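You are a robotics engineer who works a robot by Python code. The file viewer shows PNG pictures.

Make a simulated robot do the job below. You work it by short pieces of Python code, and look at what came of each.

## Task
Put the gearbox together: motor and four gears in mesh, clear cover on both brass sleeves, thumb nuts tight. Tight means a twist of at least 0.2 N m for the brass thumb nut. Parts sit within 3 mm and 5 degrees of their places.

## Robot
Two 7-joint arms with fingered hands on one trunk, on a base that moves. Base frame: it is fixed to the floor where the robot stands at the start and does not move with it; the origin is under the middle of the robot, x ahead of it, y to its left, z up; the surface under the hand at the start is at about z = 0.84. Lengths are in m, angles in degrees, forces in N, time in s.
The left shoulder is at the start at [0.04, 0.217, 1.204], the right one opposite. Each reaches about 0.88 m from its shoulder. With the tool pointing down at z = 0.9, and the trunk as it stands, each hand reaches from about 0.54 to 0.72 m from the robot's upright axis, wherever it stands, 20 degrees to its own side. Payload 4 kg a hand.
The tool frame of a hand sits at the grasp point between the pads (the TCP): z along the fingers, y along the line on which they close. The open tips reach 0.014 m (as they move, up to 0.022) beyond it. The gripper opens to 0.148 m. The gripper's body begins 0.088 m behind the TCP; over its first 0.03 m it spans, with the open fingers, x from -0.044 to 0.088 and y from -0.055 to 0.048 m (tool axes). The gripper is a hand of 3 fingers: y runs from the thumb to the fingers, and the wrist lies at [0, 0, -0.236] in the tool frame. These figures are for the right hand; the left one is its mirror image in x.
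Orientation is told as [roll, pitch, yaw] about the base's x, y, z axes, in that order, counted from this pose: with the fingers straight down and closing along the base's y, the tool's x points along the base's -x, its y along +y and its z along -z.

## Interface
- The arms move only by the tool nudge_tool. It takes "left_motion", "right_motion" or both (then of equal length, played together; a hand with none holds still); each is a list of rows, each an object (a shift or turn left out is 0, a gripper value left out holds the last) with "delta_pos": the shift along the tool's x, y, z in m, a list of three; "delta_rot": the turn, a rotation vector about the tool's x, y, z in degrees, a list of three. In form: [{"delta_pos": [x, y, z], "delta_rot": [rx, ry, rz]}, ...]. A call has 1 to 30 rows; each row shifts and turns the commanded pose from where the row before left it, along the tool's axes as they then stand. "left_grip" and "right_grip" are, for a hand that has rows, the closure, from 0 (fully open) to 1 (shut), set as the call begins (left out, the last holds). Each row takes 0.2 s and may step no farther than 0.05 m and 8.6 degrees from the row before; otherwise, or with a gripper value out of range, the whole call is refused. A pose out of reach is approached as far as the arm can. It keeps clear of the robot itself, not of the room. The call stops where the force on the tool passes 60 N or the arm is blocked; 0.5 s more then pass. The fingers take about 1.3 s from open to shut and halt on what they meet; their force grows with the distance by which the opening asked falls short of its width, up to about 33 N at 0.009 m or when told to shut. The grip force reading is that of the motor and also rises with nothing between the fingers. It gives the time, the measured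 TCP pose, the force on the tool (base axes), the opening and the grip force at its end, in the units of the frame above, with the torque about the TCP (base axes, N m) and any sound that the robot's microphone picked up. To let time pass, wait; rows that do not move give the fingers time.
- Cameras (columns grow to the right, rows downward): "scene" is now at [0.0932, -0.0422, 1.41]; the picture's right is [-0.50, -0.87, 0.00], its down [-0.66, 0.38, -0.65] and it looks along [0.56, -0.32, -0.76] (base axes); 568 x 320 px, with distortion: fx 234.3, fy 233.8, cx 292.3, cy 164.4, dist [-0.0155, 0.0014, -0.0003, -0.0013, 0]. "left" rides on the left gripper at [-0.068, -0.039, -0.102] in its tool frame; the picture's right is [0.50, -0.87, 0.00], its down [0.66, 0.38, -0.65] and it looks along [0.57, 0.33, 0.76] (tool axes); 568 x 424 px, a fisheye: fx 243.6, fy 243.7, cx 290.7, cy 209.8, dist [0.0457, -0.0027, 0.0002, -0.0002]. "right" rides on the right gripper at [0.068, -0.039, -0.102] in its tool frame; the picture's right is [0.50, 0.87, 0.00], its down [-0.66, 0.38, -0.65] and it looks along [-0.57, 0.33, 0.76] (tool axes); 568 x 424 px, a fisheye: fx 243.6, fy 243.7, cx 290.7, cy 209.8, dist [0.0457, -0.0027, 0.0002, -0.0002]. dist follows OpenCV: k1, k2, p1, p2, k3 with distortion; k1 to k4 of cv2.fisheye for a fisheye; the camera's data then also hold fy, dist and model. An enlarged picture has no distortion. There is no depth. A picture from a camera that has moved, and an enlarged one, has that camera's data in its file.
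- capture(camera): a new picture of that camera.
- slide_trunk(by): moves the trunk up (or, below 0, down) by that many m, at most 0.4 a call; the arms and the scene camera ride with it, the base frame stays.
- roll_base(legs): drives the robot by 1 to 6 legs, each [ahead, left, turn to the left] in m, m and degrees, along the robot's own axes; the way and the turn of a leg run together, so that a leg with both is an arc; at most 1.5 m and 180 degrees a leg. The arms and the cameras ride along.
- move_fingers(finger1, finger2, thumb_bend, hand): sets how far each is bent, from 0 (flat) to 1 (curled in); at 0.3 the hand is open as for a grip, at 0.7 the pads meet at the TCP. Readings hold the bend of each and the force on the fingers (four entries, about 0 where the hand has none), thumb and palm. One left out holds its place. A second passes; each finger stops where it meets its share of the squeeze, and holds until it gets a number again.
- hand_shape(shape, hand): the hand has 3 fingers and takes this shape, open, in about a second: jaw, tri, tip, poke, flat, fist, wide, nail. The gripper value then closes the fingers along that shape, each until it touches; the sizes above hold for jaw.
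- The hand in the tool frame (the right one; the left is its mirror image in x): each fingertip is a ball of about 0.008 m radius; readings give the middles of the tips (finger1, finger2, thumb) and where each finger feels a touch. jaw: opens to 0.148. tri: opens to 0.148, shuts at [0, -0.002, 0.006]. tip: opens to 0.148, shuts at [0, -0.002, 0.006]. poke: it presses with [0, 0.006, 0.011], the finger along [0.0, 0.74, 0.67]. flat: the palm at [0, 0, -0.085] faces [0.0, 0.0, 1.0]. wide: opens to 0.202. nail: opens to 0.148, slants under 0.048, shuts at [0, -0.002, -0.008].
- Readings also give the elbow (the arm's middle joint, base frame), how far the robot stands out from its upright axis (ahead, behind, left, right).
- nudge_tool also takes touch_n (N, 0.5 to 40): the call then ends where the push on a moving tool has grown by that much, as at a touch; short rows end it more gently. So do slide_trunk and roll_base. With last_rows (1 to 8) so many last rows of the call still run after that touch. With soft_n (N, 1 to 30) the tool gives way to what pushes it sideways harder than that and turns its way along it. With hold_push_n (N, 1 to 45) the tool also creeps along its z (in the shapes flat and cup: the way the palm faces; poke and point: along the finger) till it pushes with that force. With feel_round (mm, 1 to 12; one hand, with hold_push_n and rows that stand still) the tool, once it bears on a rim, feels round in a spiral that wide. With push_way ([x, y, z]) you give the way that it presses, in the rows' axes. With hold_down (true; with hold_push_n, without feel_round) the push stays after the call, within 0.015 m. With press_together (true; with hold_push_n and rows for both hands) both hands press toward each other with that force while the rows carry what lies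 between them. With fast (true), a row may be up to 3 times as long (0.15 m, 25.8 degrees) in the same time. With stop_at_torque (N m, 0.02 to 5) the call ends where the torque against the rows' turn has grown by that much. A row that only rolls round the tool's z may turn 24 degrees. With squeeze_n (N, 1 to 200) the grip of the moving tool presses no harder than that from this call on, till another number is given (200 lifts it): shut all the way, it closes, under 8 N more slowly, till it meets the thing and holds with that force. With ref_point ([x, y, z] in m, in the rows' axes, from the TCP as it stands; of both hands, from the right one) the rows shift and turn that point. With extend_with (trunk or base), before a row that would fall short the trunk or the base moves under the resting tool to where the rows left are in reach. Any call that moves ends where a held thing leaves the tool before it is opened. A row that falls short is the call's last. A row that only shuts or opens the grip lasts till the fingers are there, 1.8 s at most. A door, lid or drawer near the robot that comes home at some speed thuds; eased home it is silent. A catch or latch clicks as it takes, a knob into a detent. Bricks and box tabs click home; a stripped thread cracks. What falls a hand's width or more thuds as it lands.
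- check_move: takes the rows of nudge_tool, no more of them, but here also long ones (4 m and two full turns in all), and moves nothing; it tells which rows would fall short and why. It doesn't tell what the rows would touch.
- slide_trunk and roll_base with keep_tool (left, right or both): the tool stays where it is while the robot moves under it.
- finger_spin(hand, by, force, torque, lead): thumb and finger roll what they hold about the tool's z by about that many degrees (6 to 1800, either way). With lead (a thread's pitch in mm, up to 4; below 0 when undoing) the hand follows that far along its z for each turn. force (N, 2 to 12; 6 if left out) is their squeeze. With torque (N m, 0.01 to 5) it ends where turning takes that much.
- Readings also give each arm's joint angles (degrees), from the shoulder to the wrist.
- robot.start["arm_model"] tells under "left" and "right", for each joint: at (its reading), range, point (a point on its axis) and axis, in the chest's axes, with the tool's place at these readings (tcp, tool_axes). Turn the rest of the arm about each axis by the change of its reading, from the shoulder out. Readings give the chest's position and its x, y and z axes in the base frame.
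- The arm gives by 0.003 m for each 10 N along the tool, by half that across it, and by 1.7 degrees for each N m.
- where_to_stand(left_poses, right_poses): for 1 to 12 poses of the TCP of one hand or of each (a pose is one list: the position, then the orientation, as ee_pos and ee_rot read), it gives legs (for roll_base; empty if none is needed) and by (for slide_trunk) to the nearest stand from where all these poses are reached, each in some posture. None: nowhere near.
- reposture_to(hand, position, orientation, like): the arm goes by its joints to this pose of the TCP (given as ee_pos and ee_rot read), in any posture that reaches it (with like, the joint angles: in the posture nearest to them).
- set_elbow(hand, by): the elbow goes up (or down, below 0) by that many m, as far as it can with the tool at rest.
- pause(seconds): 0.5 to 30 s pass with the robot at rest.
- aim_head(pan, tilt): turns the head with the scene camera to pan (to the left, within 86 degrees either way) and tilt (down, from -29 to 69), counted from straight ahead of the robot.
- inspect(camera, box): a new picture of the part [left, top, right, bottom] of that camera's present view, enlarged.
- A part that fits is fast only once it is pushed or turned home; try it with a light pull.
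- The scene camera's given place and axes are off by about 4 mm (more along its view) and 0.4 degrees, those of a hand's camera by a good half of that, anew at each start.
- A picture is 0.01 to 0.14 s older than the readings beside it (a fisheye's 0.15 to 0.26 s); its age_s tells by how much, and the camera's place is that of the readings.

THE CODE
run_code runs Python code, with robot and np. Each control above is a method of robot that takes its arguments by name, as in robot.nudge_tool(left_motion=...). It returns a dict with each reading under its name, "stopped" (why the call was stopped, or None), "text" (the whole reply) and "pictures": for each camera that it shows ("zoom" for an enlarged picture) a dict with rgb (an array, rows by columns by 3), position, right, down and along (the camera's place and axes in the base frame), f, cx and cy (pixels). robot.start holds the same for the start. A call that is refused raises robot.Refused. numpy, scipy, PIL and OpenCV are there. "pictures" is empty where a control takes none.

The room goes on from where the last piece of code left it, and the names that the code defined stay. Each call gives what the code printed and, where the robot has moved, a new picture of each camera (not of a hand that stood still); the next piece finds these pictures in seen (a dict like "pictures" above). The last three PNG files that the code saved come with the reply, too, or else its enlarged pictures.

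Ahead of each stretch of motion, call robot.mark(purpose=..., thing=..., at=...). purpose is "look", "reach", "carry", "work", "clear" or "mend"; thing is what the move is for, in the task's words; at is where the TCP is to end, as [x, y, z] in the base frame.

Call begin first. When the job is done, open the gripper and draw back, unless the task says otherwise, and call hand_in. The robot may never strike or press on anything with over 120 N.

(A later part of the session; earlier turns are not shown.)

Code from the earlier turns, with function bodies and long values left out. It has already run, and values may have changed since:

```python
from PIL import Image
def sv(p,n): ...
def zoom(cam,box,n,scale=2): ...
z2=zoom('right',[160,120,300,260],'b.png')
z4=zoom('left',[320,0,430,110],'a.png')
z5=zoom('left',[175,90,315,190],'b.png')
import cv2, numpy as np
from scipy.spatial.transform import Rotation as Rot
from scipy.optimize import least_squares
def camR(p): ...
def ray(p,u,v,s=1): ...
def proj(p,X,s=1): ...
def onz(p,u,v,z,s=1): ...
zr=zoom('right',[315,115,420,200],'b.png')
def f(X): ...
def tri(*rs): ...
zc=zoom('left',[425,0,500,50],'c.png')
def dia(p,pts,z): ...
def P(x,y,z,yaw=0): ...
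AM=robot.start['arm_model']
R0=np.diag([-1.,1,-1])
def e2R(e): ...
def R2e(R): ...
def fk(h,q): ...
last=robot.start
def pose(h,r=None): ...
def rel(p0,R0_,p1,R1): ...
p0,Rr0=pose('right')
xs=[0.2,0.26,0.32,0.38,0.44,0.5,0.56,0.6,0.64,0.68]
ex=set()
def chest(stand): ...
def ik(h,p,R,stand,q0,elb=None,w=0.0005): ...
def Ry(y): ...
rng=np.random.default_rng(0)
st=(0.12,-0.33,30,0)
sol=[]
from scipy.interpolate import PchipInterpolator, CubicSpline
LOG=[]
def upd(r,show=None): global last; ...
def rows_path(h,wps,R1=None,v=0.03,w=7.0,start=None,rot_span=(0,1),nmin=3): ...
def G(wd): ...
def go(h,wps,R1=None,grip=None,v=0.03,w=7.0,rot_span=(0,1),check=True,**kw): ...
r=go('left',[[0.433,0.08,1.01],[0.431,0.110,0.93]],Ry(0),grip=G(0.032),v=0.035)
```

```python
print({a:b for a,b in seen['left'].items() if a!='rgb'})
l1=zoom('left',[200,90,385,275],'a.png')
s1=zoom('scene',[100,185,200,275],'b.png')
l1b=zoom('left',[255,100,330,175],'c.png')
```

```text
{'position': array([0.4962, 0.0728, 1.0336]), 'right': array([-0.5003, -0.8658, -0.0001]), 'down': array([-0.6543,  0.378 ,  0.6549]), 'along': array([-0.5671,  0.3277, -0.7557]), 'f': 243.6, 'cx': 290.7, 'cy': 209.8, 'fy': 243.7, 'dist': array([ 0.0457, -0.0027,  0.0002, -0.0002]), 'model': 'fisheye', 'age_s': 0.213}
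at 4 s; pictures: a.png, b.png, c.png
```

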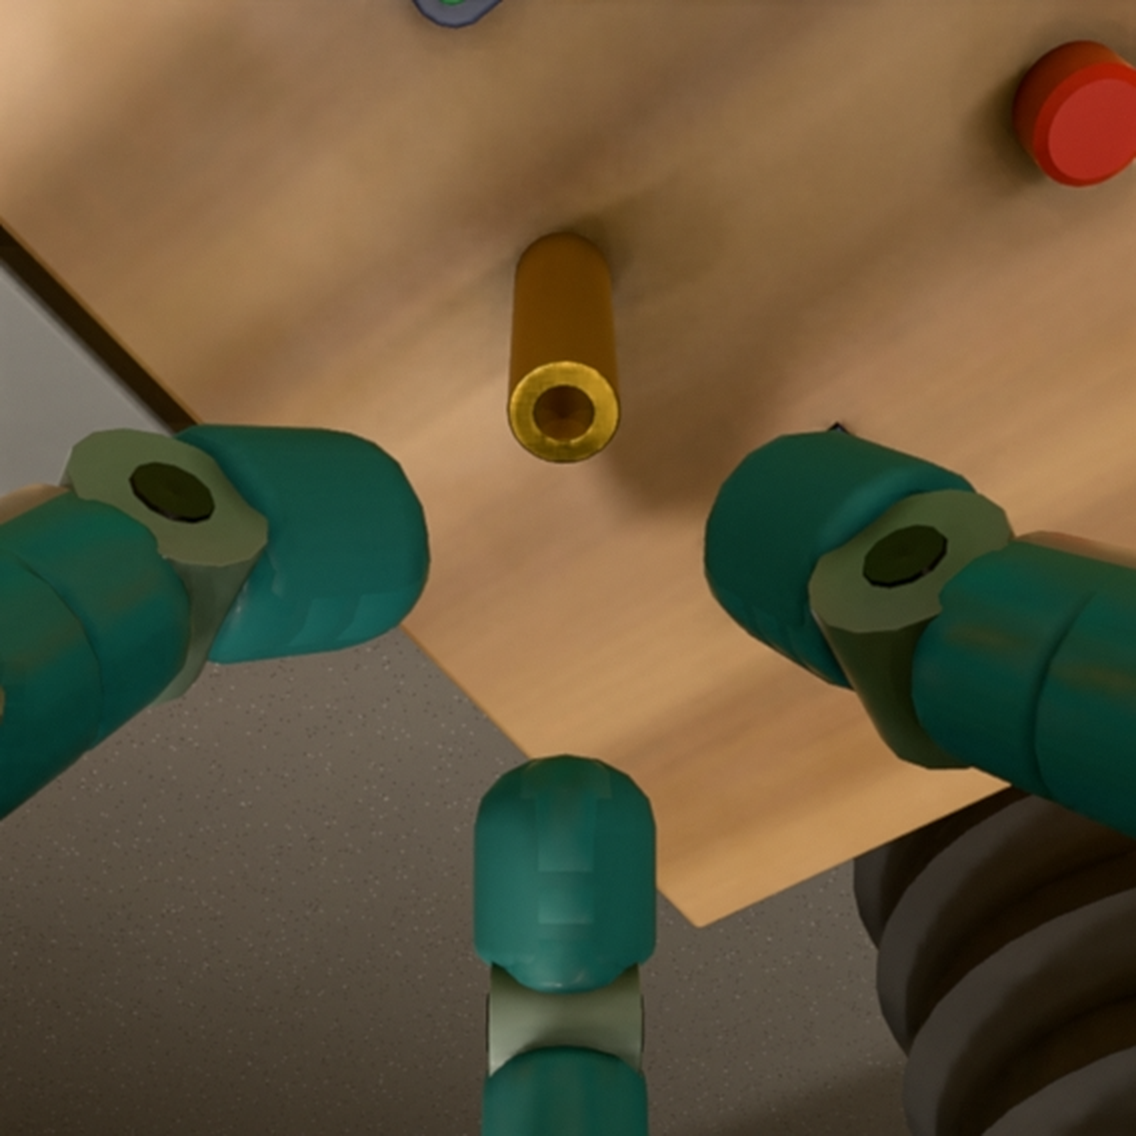

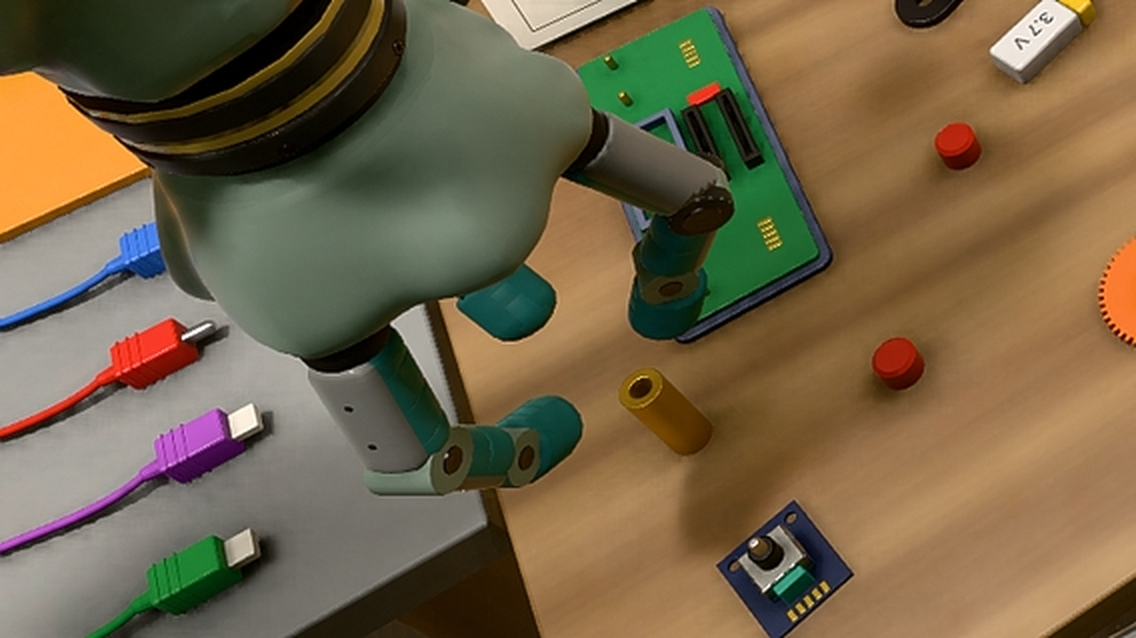

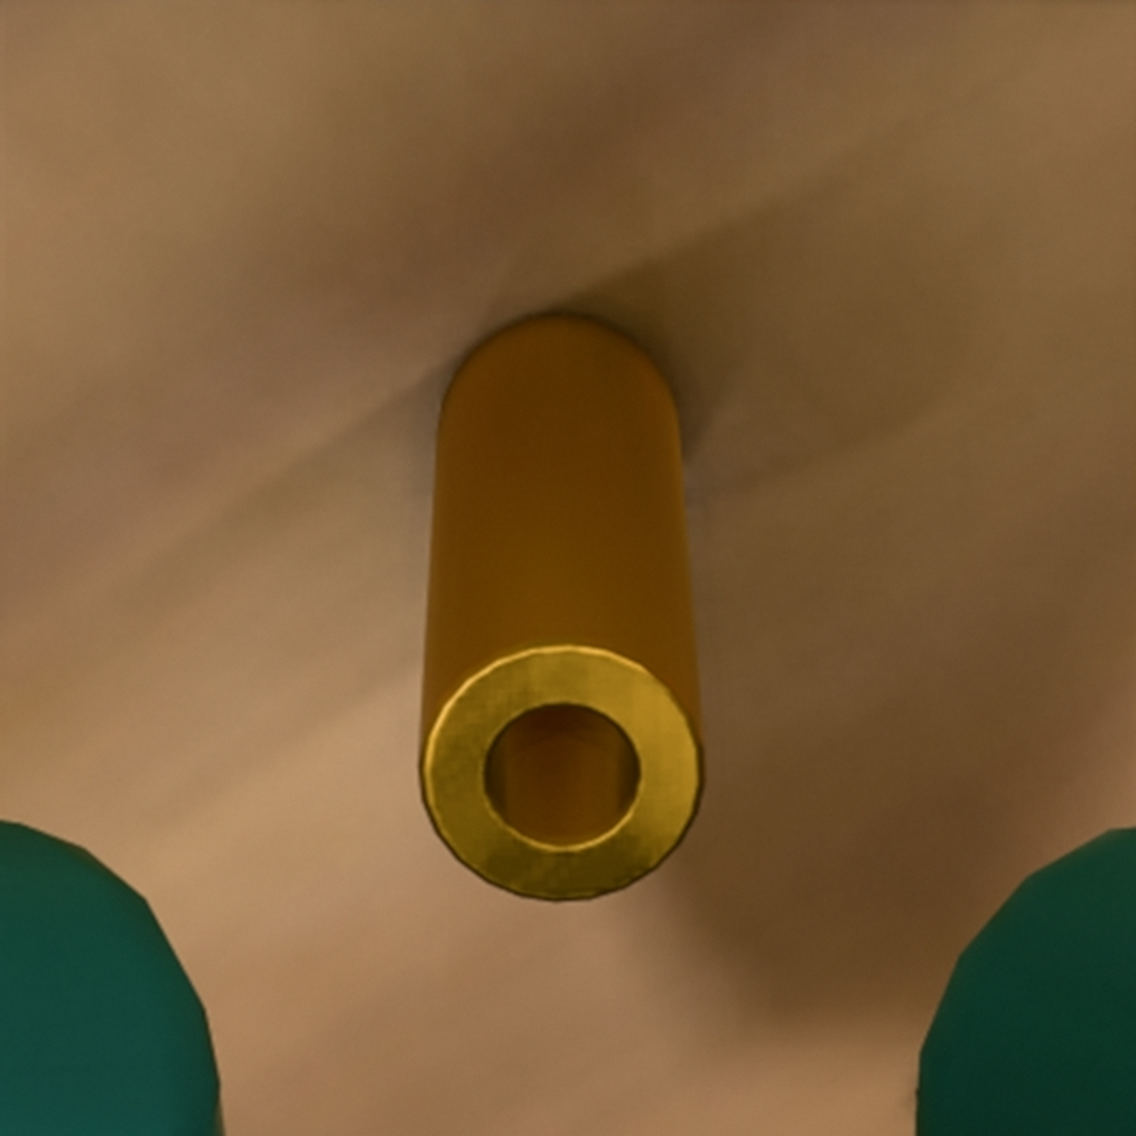

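```python
X,e=tri(ray(z5,185,778,2),ray(l1b,562,775,2)); print('top',X,e)
for z in (0.88,0.884,0.888):
    print(z,f(onz(l1b,562,775,z,2)),dia(l1b,[(419,775),(706,775),(563,645),(560,902)],z),dia(l1b,[(485,775),(639,775),(562,702),(562,849)],z))
for z in (0.838,0.84,0.842): print('bot',z,dia(l1b,[(440,410),(683,425),(562,312),(480,343),(645,345)],z))
print('red',*tri(ray(z5,507,609,2),ray(l1,1097,123,2)))
p,R=pose('left')
# finger geometry in the tool frame: joints lie in each finger's radial plane, side faces ~8 mm off
def tool_hit(pic,u,v,n,d,h='left'):
    p,R=pose(h); o,dd=ray(pic,u,v,2); o=R.T@(o-p); dd=R.T@dd; n=np.array(n); t=(d-n@o)/(n@dd); return o+t*dd
print('thumb last joint',tool_hit(l1,905,556,[1,0,0],-0.009))
print('thumb mid joint',tool_hit(seen['left'],426*2,198*2,[1,0,0],-0.010))
print('far tip width',np.linalg.norm(tool_hit(l1,474,870,[0,0,1],0.004)-tool_hit(l1,657,870,[0,0,1],0.004)),tool_hit(l1,565,850,[0,0,1],0.006))
print('thumb tip inner',tool_hit(l1,705,550,[1,0,0],0))
```

```text
top [0.4309 0.1095 0.8833] [0.9, 0.9]
0.88 [0.4285, 0.1107, 0.88] ([0.4284, 0.1108], 14.1) ([0.4284, 0.1108], 7.8)
0.884 [0.4303, 0.1097, 0.884] ([0.4301, 0.1098], 13.7) ([0.4302, 0.1098], 7.6)
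0.888 [0.432, 0.1088, 0.888] ([0.4319, 0.1088], 13.4) ([0.4319, 0.1088], 7.4)
bot 0.838 ([0.4289, 0.1104], 14.5)
bot 0.84 ([0.4296, 0.11], 14.4)
bot 0.842 ([0.4303, 0.1096], 14.2)
red [0.4181 0.0379 0.852 ] [1.0, 1.0]
thumb last joint [-0.009  -0.0354 -0.0187]
thumb mid joint [-0.01   -0.0553 -0.0472]
far tip width 0.02109894407288653 [0.0268 0.014  0.006 ]
thumb tip inner [ 0.     -0.0172  0.0089]
at 4 s; pictures: none, as the robot has not moved
```

```python
robot.mark(purpose='reach',thing='brass sleeve',at=[0.430,0.110,0.883])
r=go('left',[[0.4295,0.1103,0.905],[0.430,0.110,0.883]],Ry(0),grip=G(0.026),v=0.015)
l2=zoom('left',[230,140,355,265],'a.png')
```

```text
left t 5.2 stop: None | pos [0.4311, 0.109, 0.8831] rot [0.0, -0.1, 0.1] F [0.2, 0.0, 0.2] M [0.0, -0.02, 0.0] w 0.0262 gf 0.1
   tips [[-0.0186, 0.0112, 0.0049], [0.0178, 0.01, 0.0051], [0.0002, -0.0214, 0.0063]] bend [0.63, 0.63, 0.63] ff [0.0, 0.1, 0.1, 0.0, 0.0, 0.0] q [85.3, 30.9, -100.0, 113.5, -128.2, 96.0, -35.2]
    ["left joints allow a turn about the tool's z of: [150.0, -230.0]"]
at 5 s; pictures: scene, left, a.png
```

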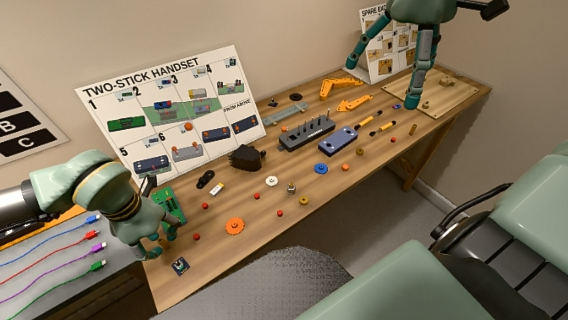

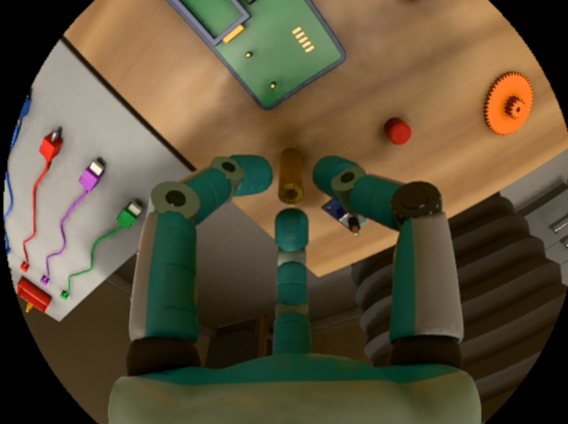

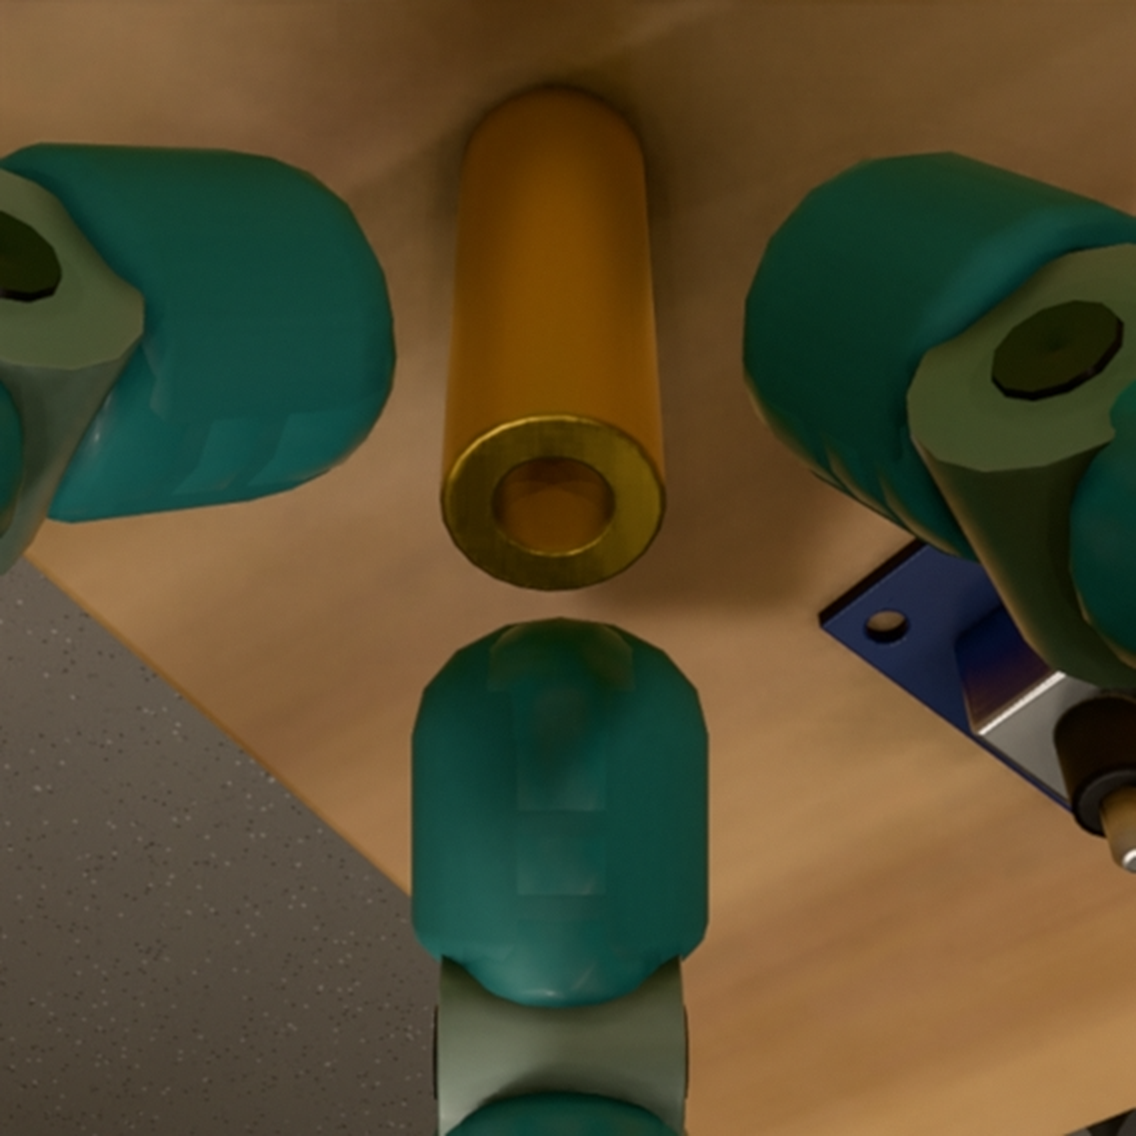

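```python
print(l2['position'],l2['along'])
for z in (0.884,):
    print(z,f(onz(l2,553,505,z,2)),dia(l2,[(441,502),(666,502),(553,414),(553,591)],z))
print('bot',dia(l2,[(465,150),(644,150),(553,86),(500,104),(607,104)],0.84))
print(tri(ray(l2,553,505,2),ray(l1b,562,775,2)),tri(ray(l2,553,505,2),ray(z5,185,778,2)))
print('hole',tri(ray(l2,886,626,2),ray(z5,409,853,2)),tri(ray(l2,886,626,2),ray(z5,453,799,2)))
```

```text
[0.4982 0.0704 0.9859] [-0.5639  0.3253 -0.7591]
0.884 [0.4315, 0.1088, 0.884] ([0.4315, 0.1088], 13.4)
bot ([0.4302, 0.1094], 14.1)
(array([0.4274, 0.1112, 0.8777]), [0.1, 0.1]) (array([0.4318, 0.1085, 0.8842]), [0.2, 0.2])
hole (array([0.3783, 0.1052, 0.8425]), [0.3, 0.3]) (array([0.3748, 0.1014, 0.8292]), [8.7, 8.7])
at 5 s; pictures: none, as the robot has not moved
```

```python
Z={'delta_pos':[0,0,0]}
r=upd(robot.nudge_tool(left_motion=[Z],left_grip=1.0,squeeze_n=7.5),'left')
l3=zoom('left',[230,140,355,265],'a.png')
```

```text
left t 6.4 stop: None | pos [0.431, 0.1091, 0.8829] rot [0.0, -0.1, 0.1] F [0.2, -0.2, -0.7] M [0.01, 0.01, 0.03] w 0.009 gf 4.7
   tips [[-0.0121, 0.0073, 0.0063], [0.0106, 0.0069, 0.006], [0.0002, -0.011, 0.0054]] bend [0.67, 0.68, 0.68] ff [5.4, 4.7, 0.0, 0.0, 5.0, 0.0] q [85.3, 30.9, -100.0, 113.6, -128.3, 96.0, -35.2]
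    ['left_mean force: [0.19, 0.15, 0.16]', 'left_touch: [[-0.0072, 0.0051, 0.0061], [0.0063, 0.0038, 0.0062], [-0.0009, -0.0059, 0.0059]]', 'right_mean force: [0.2, 0.23, 0.27]', "left joints allow a turn about the tool's z of: [150.0, -230.0]"]
at 6 s; pictures: scene, left, a.png
```

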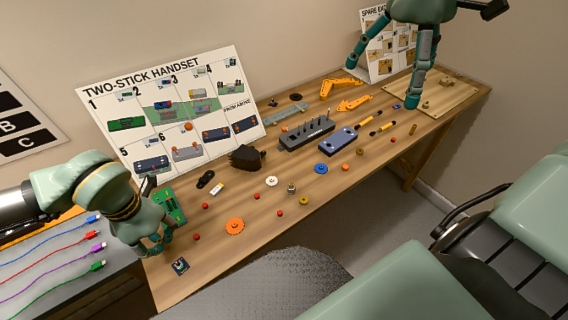

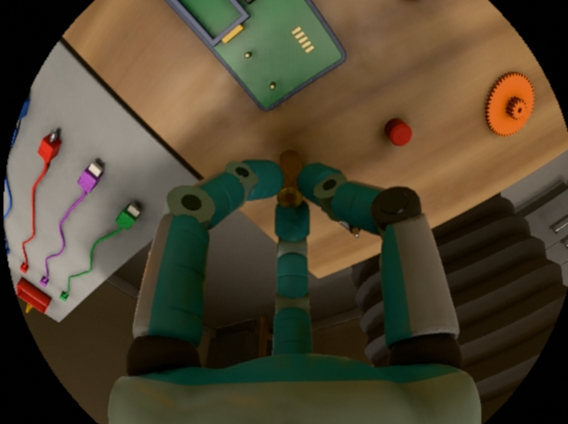

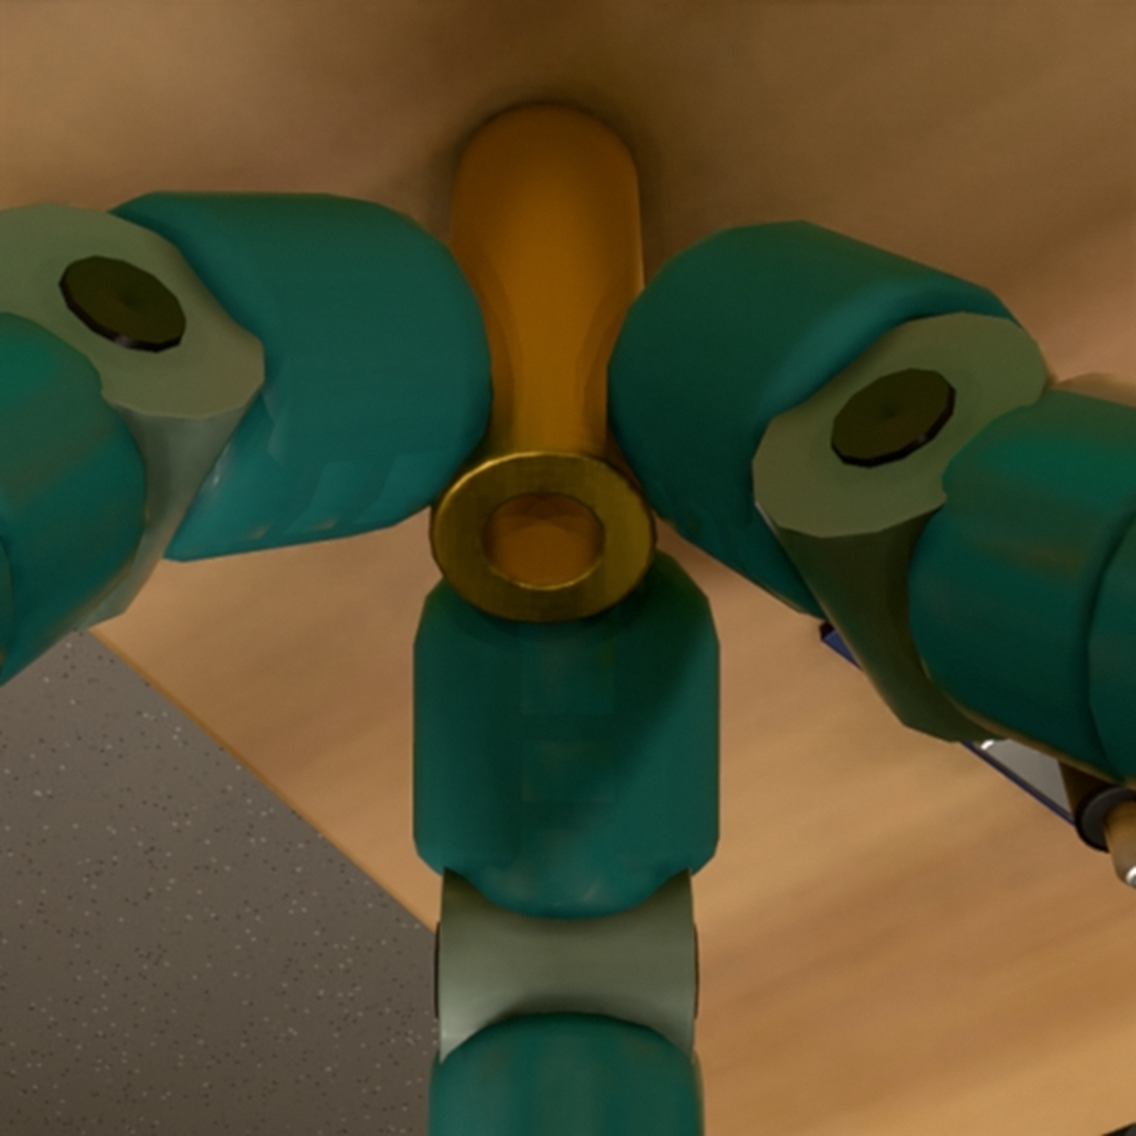

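```python
robot.mark(purpose='carry',thing='brass sleeve',at=[0.40,0.20,1.0])
r=go('left',[[0.431,0.111,0.925],[0.42,0.15,0.98],[0.40,0.20,1.0]],v=0.03)
l4=zoom('left',[230,140,355,265],'a.png')
st0=(0,0,0,0)
q=np.array([79,45,-86,100,-131,106,0.])
for name,p,yw in [('motor hi',[.422,-.238,.96],150.6),('motor',[.422,-.238,.866],150.6),('pocket',[.6,-.344,.92],96),('pocket',[.6,-.344,.87],96),('white',[.482,-.206,.855],96),('blue',[.45,-.362,.855],96),('orange',[.40,-.057,.855],96),('s3',[.608,-.427,.93],96),('s3',[.608,-.427,.93],36)]:
    q,e,el=ik('right',p,Ry(yw),st0,q,elb=1.18); print(name,np.round(q),round(e,4),el)
```

```text
left t 8.5 stop: None | pos [0.4015, 0.2018, 1.0007] rot [-0.1, -0.2, 0.1] F [0.5, 0.4, -0.6] M [-0.04, -0.02, -0.03] w 0.0089 gf 5.0
   tips [[-0.0121, 0.0073, 0.0063], [0.0106, 0.0069, 0.006], [0.0002, -0.011, 0.0054]] bend [0.67, 0.68, 0.68] ff [5.9, 4.6, 0.0, 0.1, 5.1, 0.0] q [100.3, 47.6, -96.4, 125.3, -117.0, 104.9, -45.9]
    ['left_touch: [[-0.0075, 0.0048, 0.0057], [0.0059, 0.0041, 0.0063], [-0.0005, -0.0058, 0.0062]]', "left joints allow a turn about the tool's z of: [130.0, -250.0]"]
motor hi [  84.   52.  -83.  121. -130.  114.  -30.] 0.0 [ 0.2921 -0.4849  1.18  ]
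motor [  87.   50. -106.  118. -127.   89.  -17.] 0.0 [ 0.3005 -0.477   1.18  ]
pocket [  86.   42.  -91.   67. -123.  103.  -13.] 0.0 [ 0.3372 -0.4354  1.18  ]
pocket [  87.   40. -105.   65. -110.   88.   -7.] 0.0 [ 0.3437 -0.4265  1.18  ]
white [  87.   40. -107.  104. -121.   85.   34.] 0.0 [ 0.3412 -0.4301  1.18  ]
blue [  86.   62. -105.  105. -122.   85.   13.] 0.0 [ 0.2408 -0.5241  1.18  ]
orange [  88.   21. -110.  115. -125.   86.   64.] 0.0 [ 0.3953 -0.3216  1.18  ]
s3 [  85.   44.  -88.   54. -126.  106.  -29.] 0.0 [ 0.3296 -0.4451  1.18  ]
s3 [  85.   44.  -88.   54. -126.  106.   30.] 0.0 [ 0.3296 -0.4451  1.18  ]
at 9 s; pictures: scene, left, a.png
```

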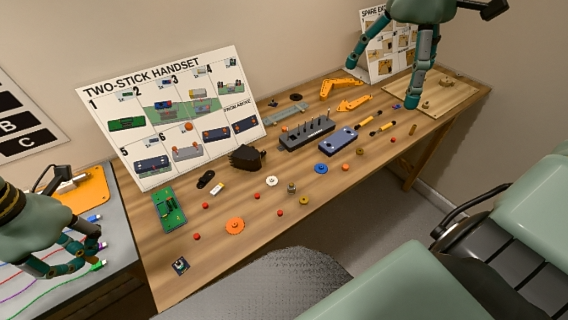

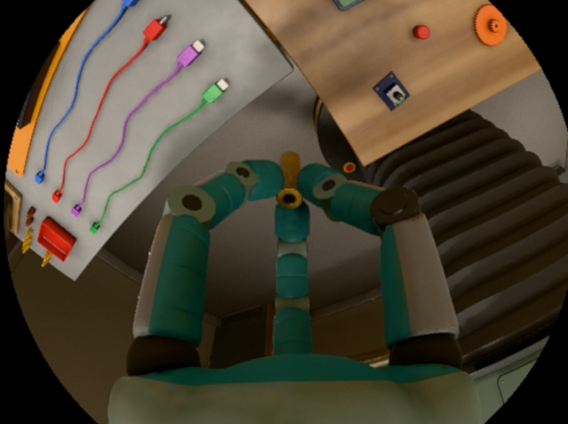

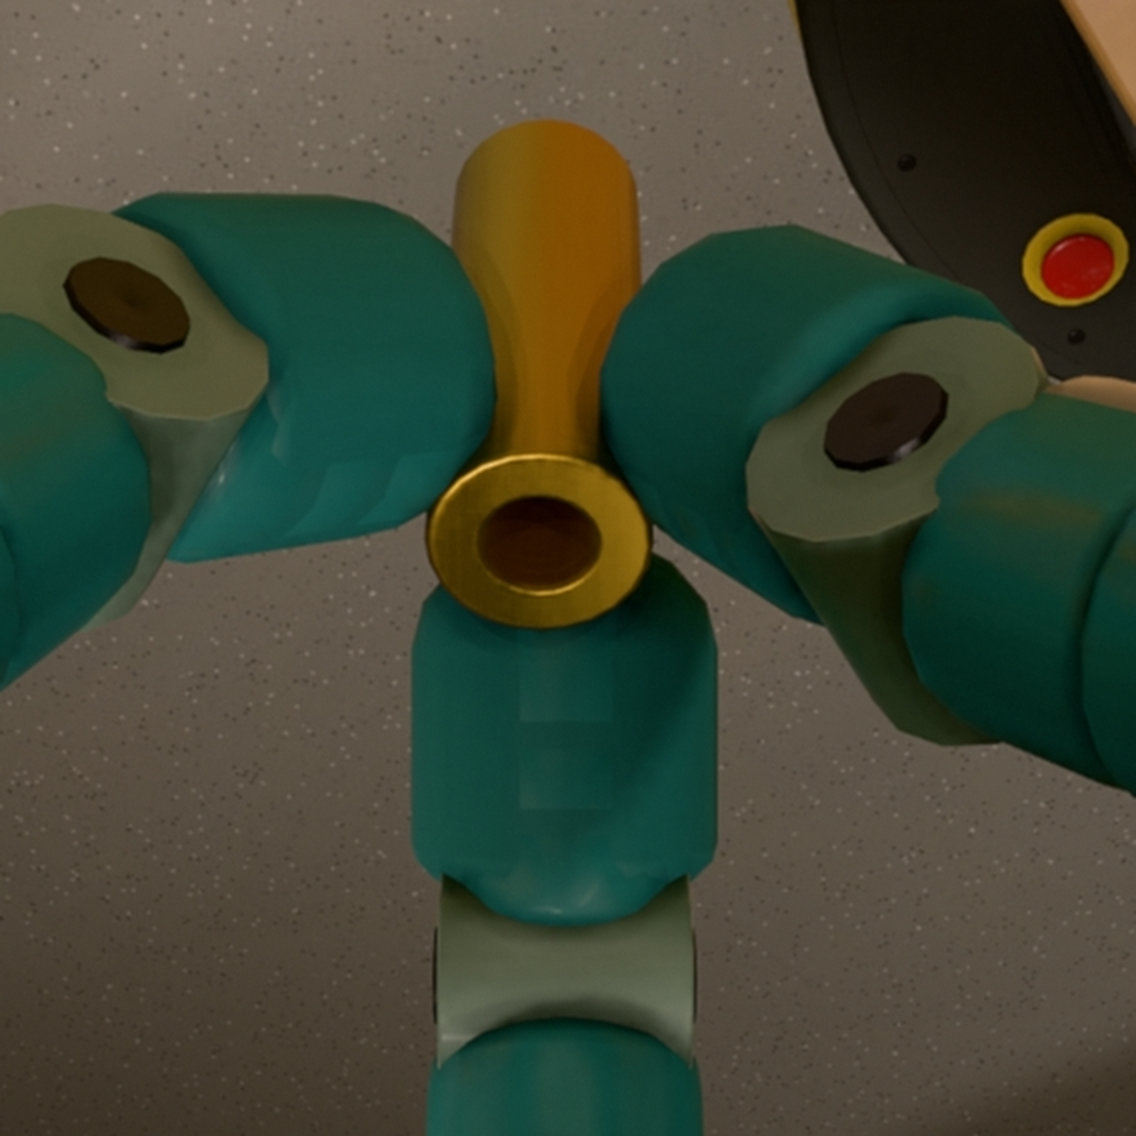

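```python
def Zm(cam,box): return robot.inspect(camera=cam,box=[int(round(b)) for b in box])['pictures']['zoom']
ref0={'r_a':Zm('right',[176,150,250,224]),'r_b':Zm('right',[215,160,289,234]),'r_m':Zm('right',[315,120,385,190]),'r_k':Zm('right',[160,195,230,265]),
      's_a':Zm('scene',[260,108,354,161]),'s_b':Zm('scene',[245,85,339,138]),'s_m':Zm('scene',[240,160,334,213])}
robot.mark(purpose='reach',thing='motor',at=[0.422,-0.238,0.99])
r=upd(robot.reposture_to(hand='right',position=[0.422,-0.238,0.99],orientation=[0,0,150.6],like=[84,52,-78,121,-130,120,-32]),'right')
print(r['right_elbow'])
Image.fromarray(ref0['r_b']['rgb']).resize((1136,1136),Image.LANCZOS).save('a.png')
```

```text
right t 13.4 stop: None | pos [0.4225, -0.2385, 0.9897] rot [-0.1, 0.1, 150.6] F [0.2, -0.1, 0.4] M [-0.01, -0.01, 0.01] w 0.148 gf 0.0
   tips [[0.0717, 0.0402, 0.006], [-0.0715, 0.0412, 0.0058], [0.0003, -0.0821, 0.0058]] bend [0.3, 0.3, 0.3] ff [0.0, 0.1, 0.0, 0.1, 0.0, 0.0] q [84.4, 51.5, -78.4, 120.8, -131.1, 121.1, -33.2]
    ['left_touch: [[-0.0069, 0.0048, 0.0065], [0.0058, 0.0044, 0.0059], [-0.0021, -0.0059, 0.0063]]']
[0.2906, -0.4834, 1.1918]
at 13 s; pictures: scene, right, a.png
```

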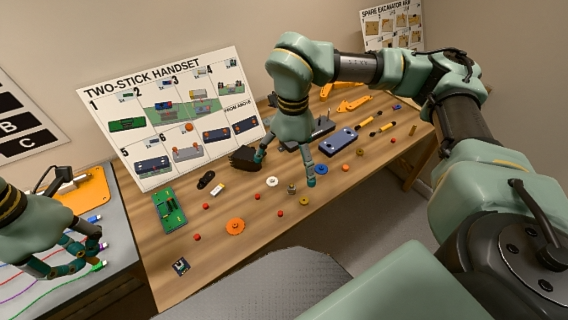

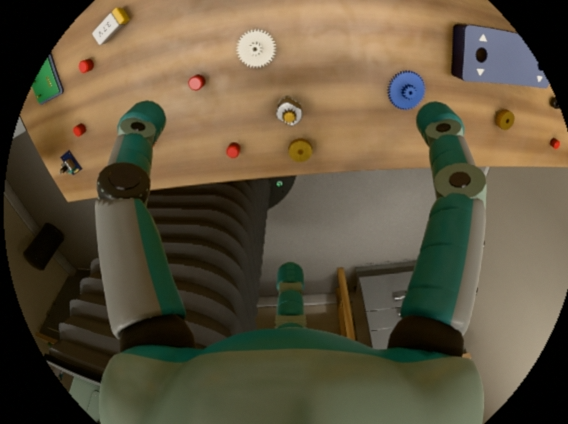

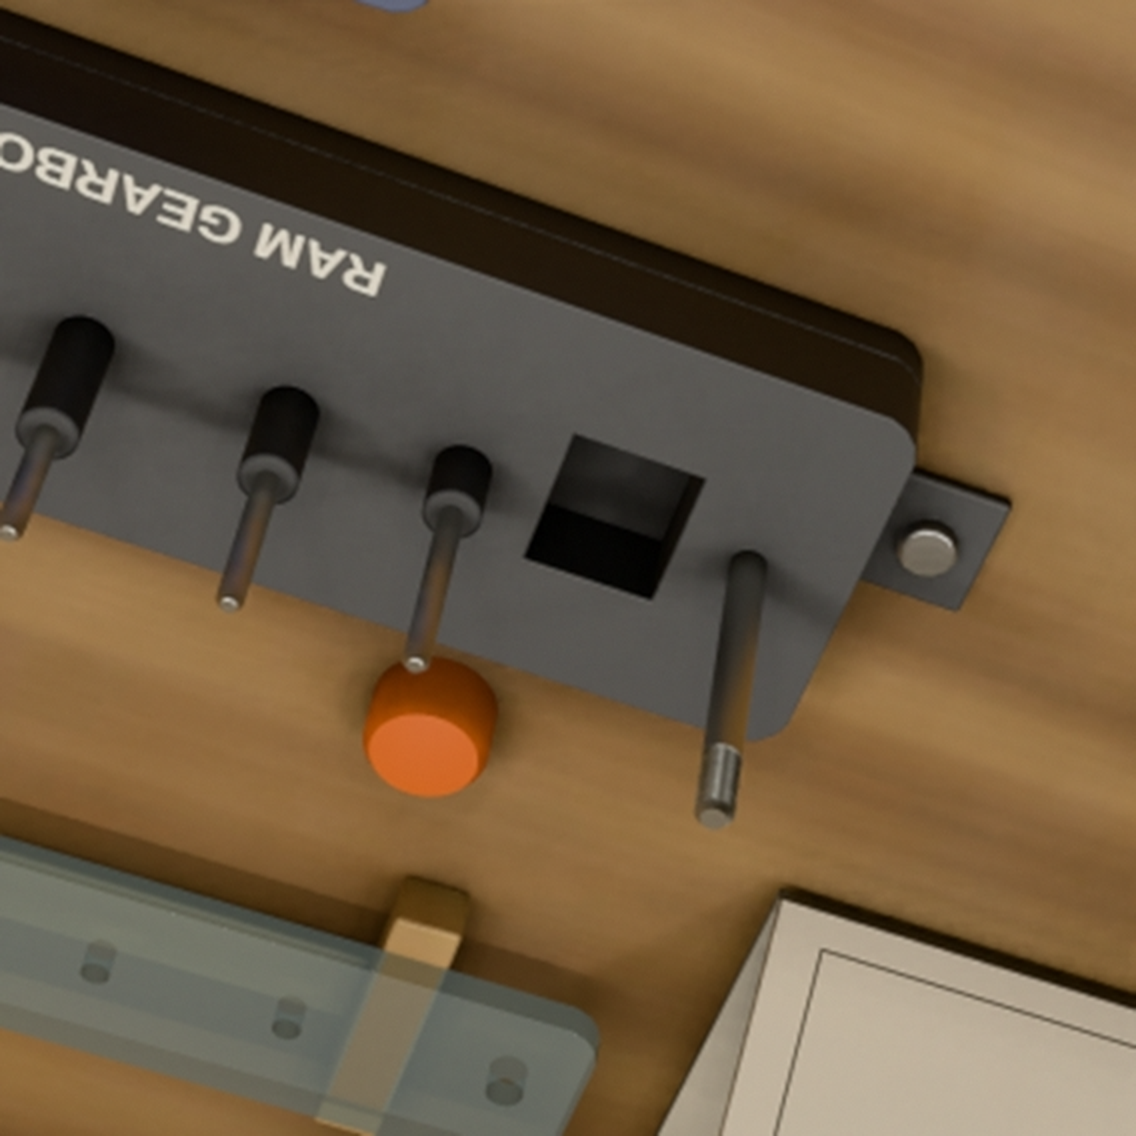

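```python
m1=zoom('right',[255,85,335,165],'a.png')
w1=zoom('right',[220,12,292,84],'b.png')
b1=zoom('right',[370,55,442,127],'c.png')
R1full=seen['right']
print(m1['position'],m1['f'])
```

```text
[ 0.5002 -0.2363  1.0917] 1515.5
at 13 s; pictures: a.png, b.png, c.png
```

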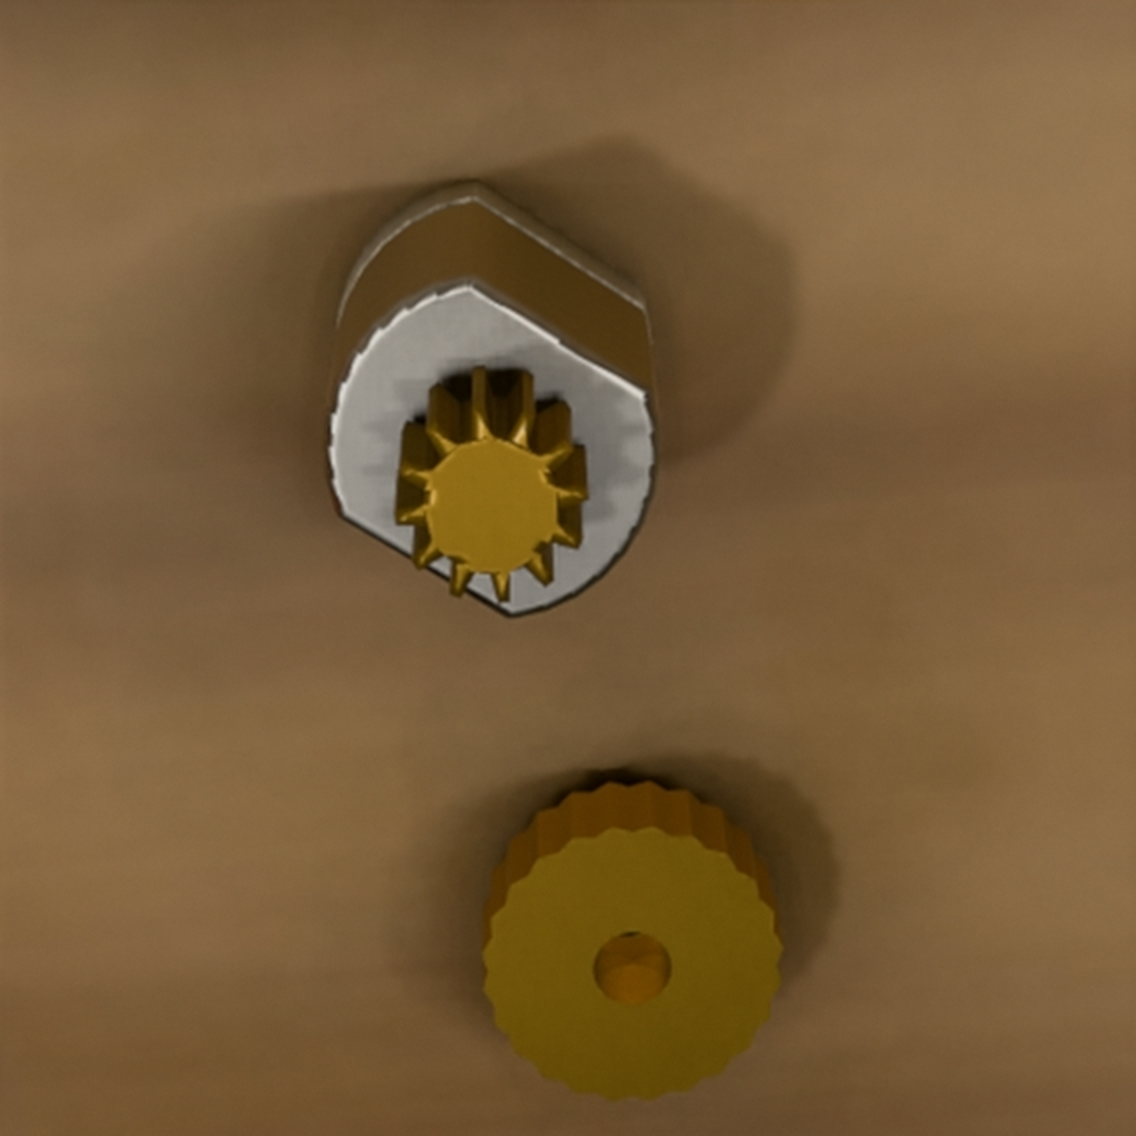

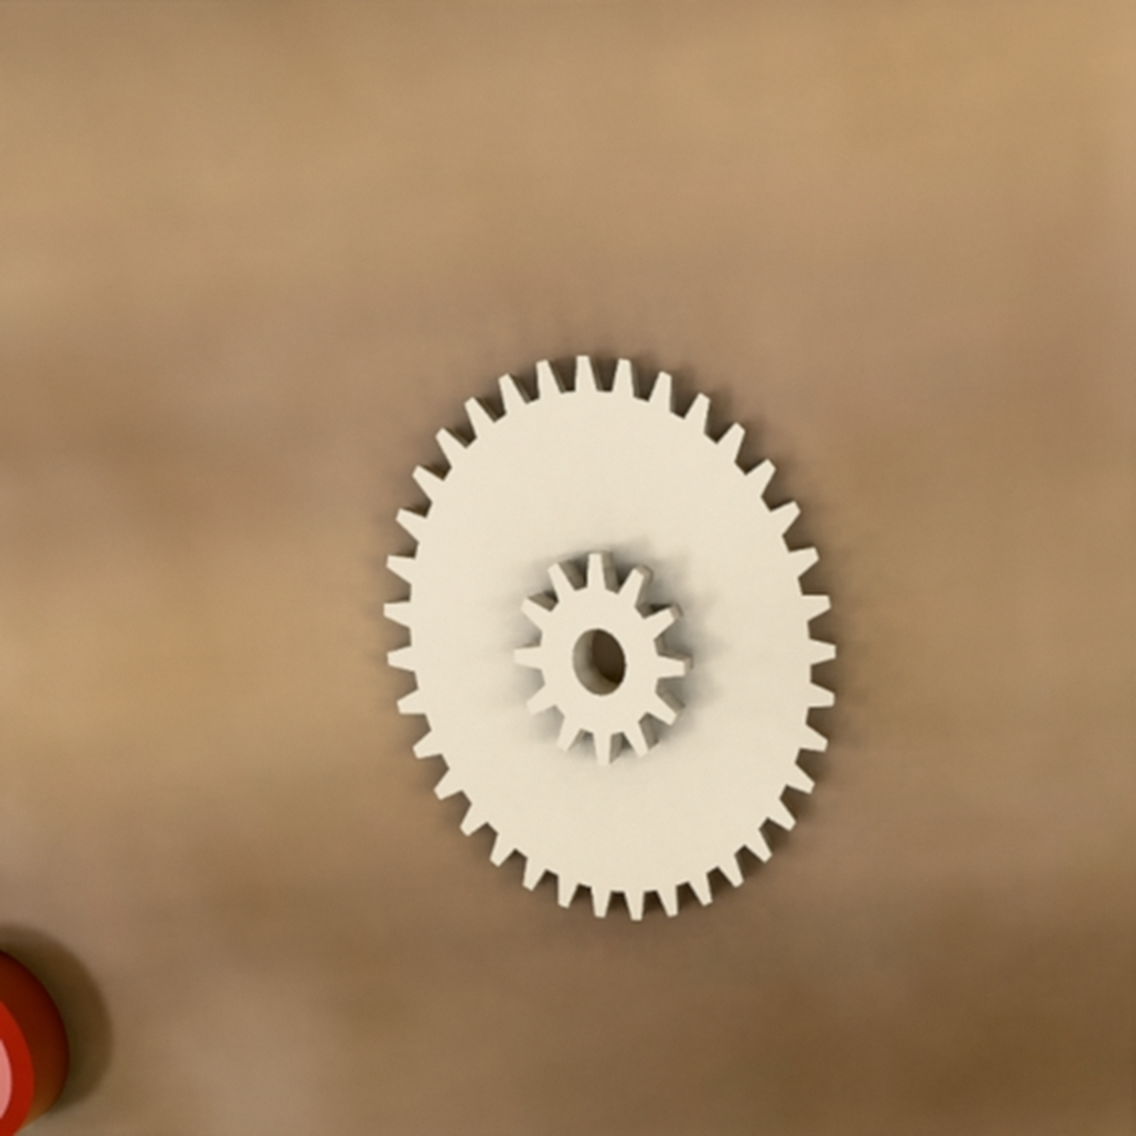

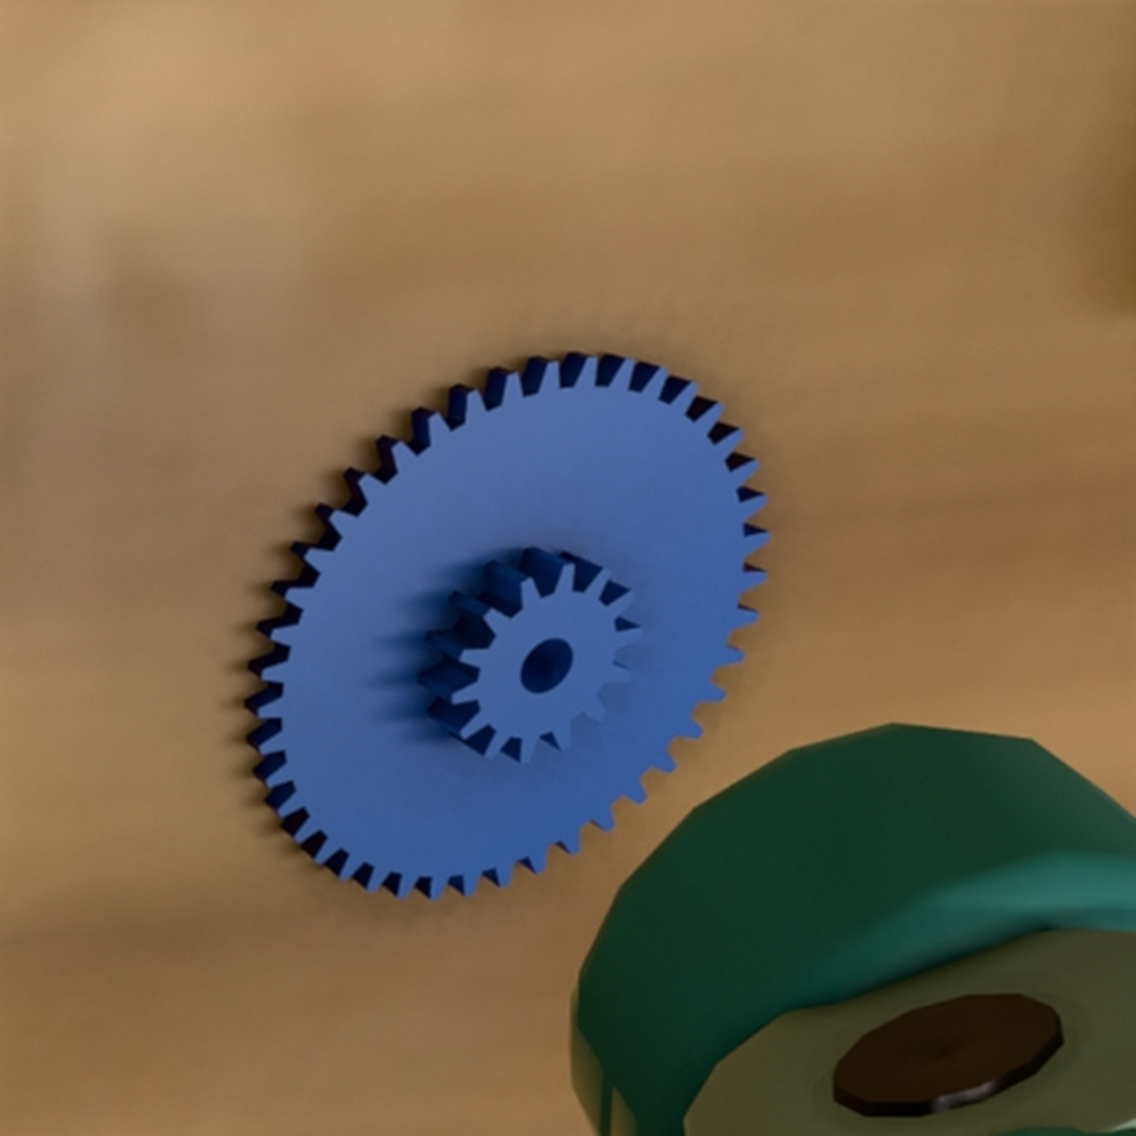

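```python
print('pinion top',tri(ray(m1,491,505,2),ray(z4,602,709,2)),tri(ray(m1,491,505,2),ray(zr,231,627,2)))
print('nut',tri(ray(m1,632,968,2),ray(z4,659,887,2)),tri(ray(m1,632,968,2),ray(zr,305,366,2)))
print('white',tri(ray(w1,599,662,2),ray(z4,319,465,2)),tri(ray(w1,599,662,2),ray(zr,168,831,2)))
print('blue',tri(ray(b1,547,665,2),ray(zc,225,734,2)),tri(ray(b1,547,665,2),ray(z2,978,188,2)))
for z in (0.866,0.868,0.87):
    C=np.array([onz(m1,u,v,z,2) for u,v in [(470,281),(651,393),(511,618),(340,516)]])
    d1=C[1]-C[0]; d2=C[2]-C[3]
    print(z,C.mean(0),'flat len',np.linalg.norm(d1),np.linalg.norm(d2),'across',np.linalg.norm(C[3]-C[0]),np.linalg.norm(C[2]-C[1]),'diag',np.linalg.norm(C[2]-C[0]),'az',np.degrees(np.arctan2(d1[1],d1[0])),np.degrees(np.arctan2(d2[1],d2[0])))
print('bottom corner',onz(m1,473,180,0.84,2),onz(m1,645,298,0.84,2))
for z in (0.876,0.878,0.88): print(z,onz(m1,491,505,z,2))
print('nut top',dia(m1,[(483,970),(783,968),(635,828),(632,1101)],0.852),dia(m1,[(593,968),(672,968),(632,932),(632,1005)],0.852),'bot',onz(m1,630,781,0.84,2),onz(m1,635,828,0.852,2))
```

```text
pinion top (array([ 0.4244, -0.2363,  0.881 ]), [2.4, 2.4]) (array([ 0.4242, -0.2361,  0.8727]), [0.4, 0.4])
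nut (array([ 0.3763, -0.249 ,  0.8543]), [2.3, 2.3]) (array([ 0.3762, -0.2488,  0.8489]), [0.5, 0.5])
white (array([ 0.4844, -0.2045,  0.8585]), [1.5, 1.5]) (array([ 0.4855, -0.2035,  0.8475]), [0.5, 0.5])
blue (array([ 0.4544, -0.3498,  0.871 ]), [2.1, 2.1]) (array([ 0.452 , -0.3615,  0.8471]), [0.3, 0.3])
0.866 [ 0.4252 -0.2358  0.866 ] flat len 0.014950030893277825 0.014678303125628085 across 0.01892962892116264 0.01911818239797321 diag 0.023996779993132288 az -119.57707655361837 -120.29620157084989
0.868 [ 0.4258 -0.2358  0.868 ] flat len 0.014817553880488488 0.014548233979632268 across 0.01876188741543682 0.018948770059488734 diag 0.023784136838563123 az -119.57707655361847 -120.29620157084986
0.87 [ 0.4265 -0.2358  0.87  ] flat len 0.01468507686769915 0.014418164833636452 across 0.01859414590971098 0.0187793577210043 diag 0.023571493683993958 az -119.57707655361833 -120.29620157084983
bottom corner [ 0.437  -0.2341  0.84  ] [ 0.4287 -0.2476  0.84  ]
0.876 [ 0.4251 -0.2357  0.876 ]
0.878 [ 0.4258 -0.2357  0.878 ]
0.88 [ 0.4265 -0.2358  0.88  ]
nut top ([0.3774, -0.2483], 25.8) ([0.3774, -0.2483], 6.9) bot [ 0.3891 -0.2479  0.84  ] [ 0.3903 -0.248   0.852 ]
at 13 s; pictures: none, as the robot has not moved
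```

```python
r1a=zoom('right',[440,20,540,140],'a.png')
r1b=zoom('right',[55,45,255,180],'b.png')
```

```text
at 13 s; pictures: a.png, b.png
```

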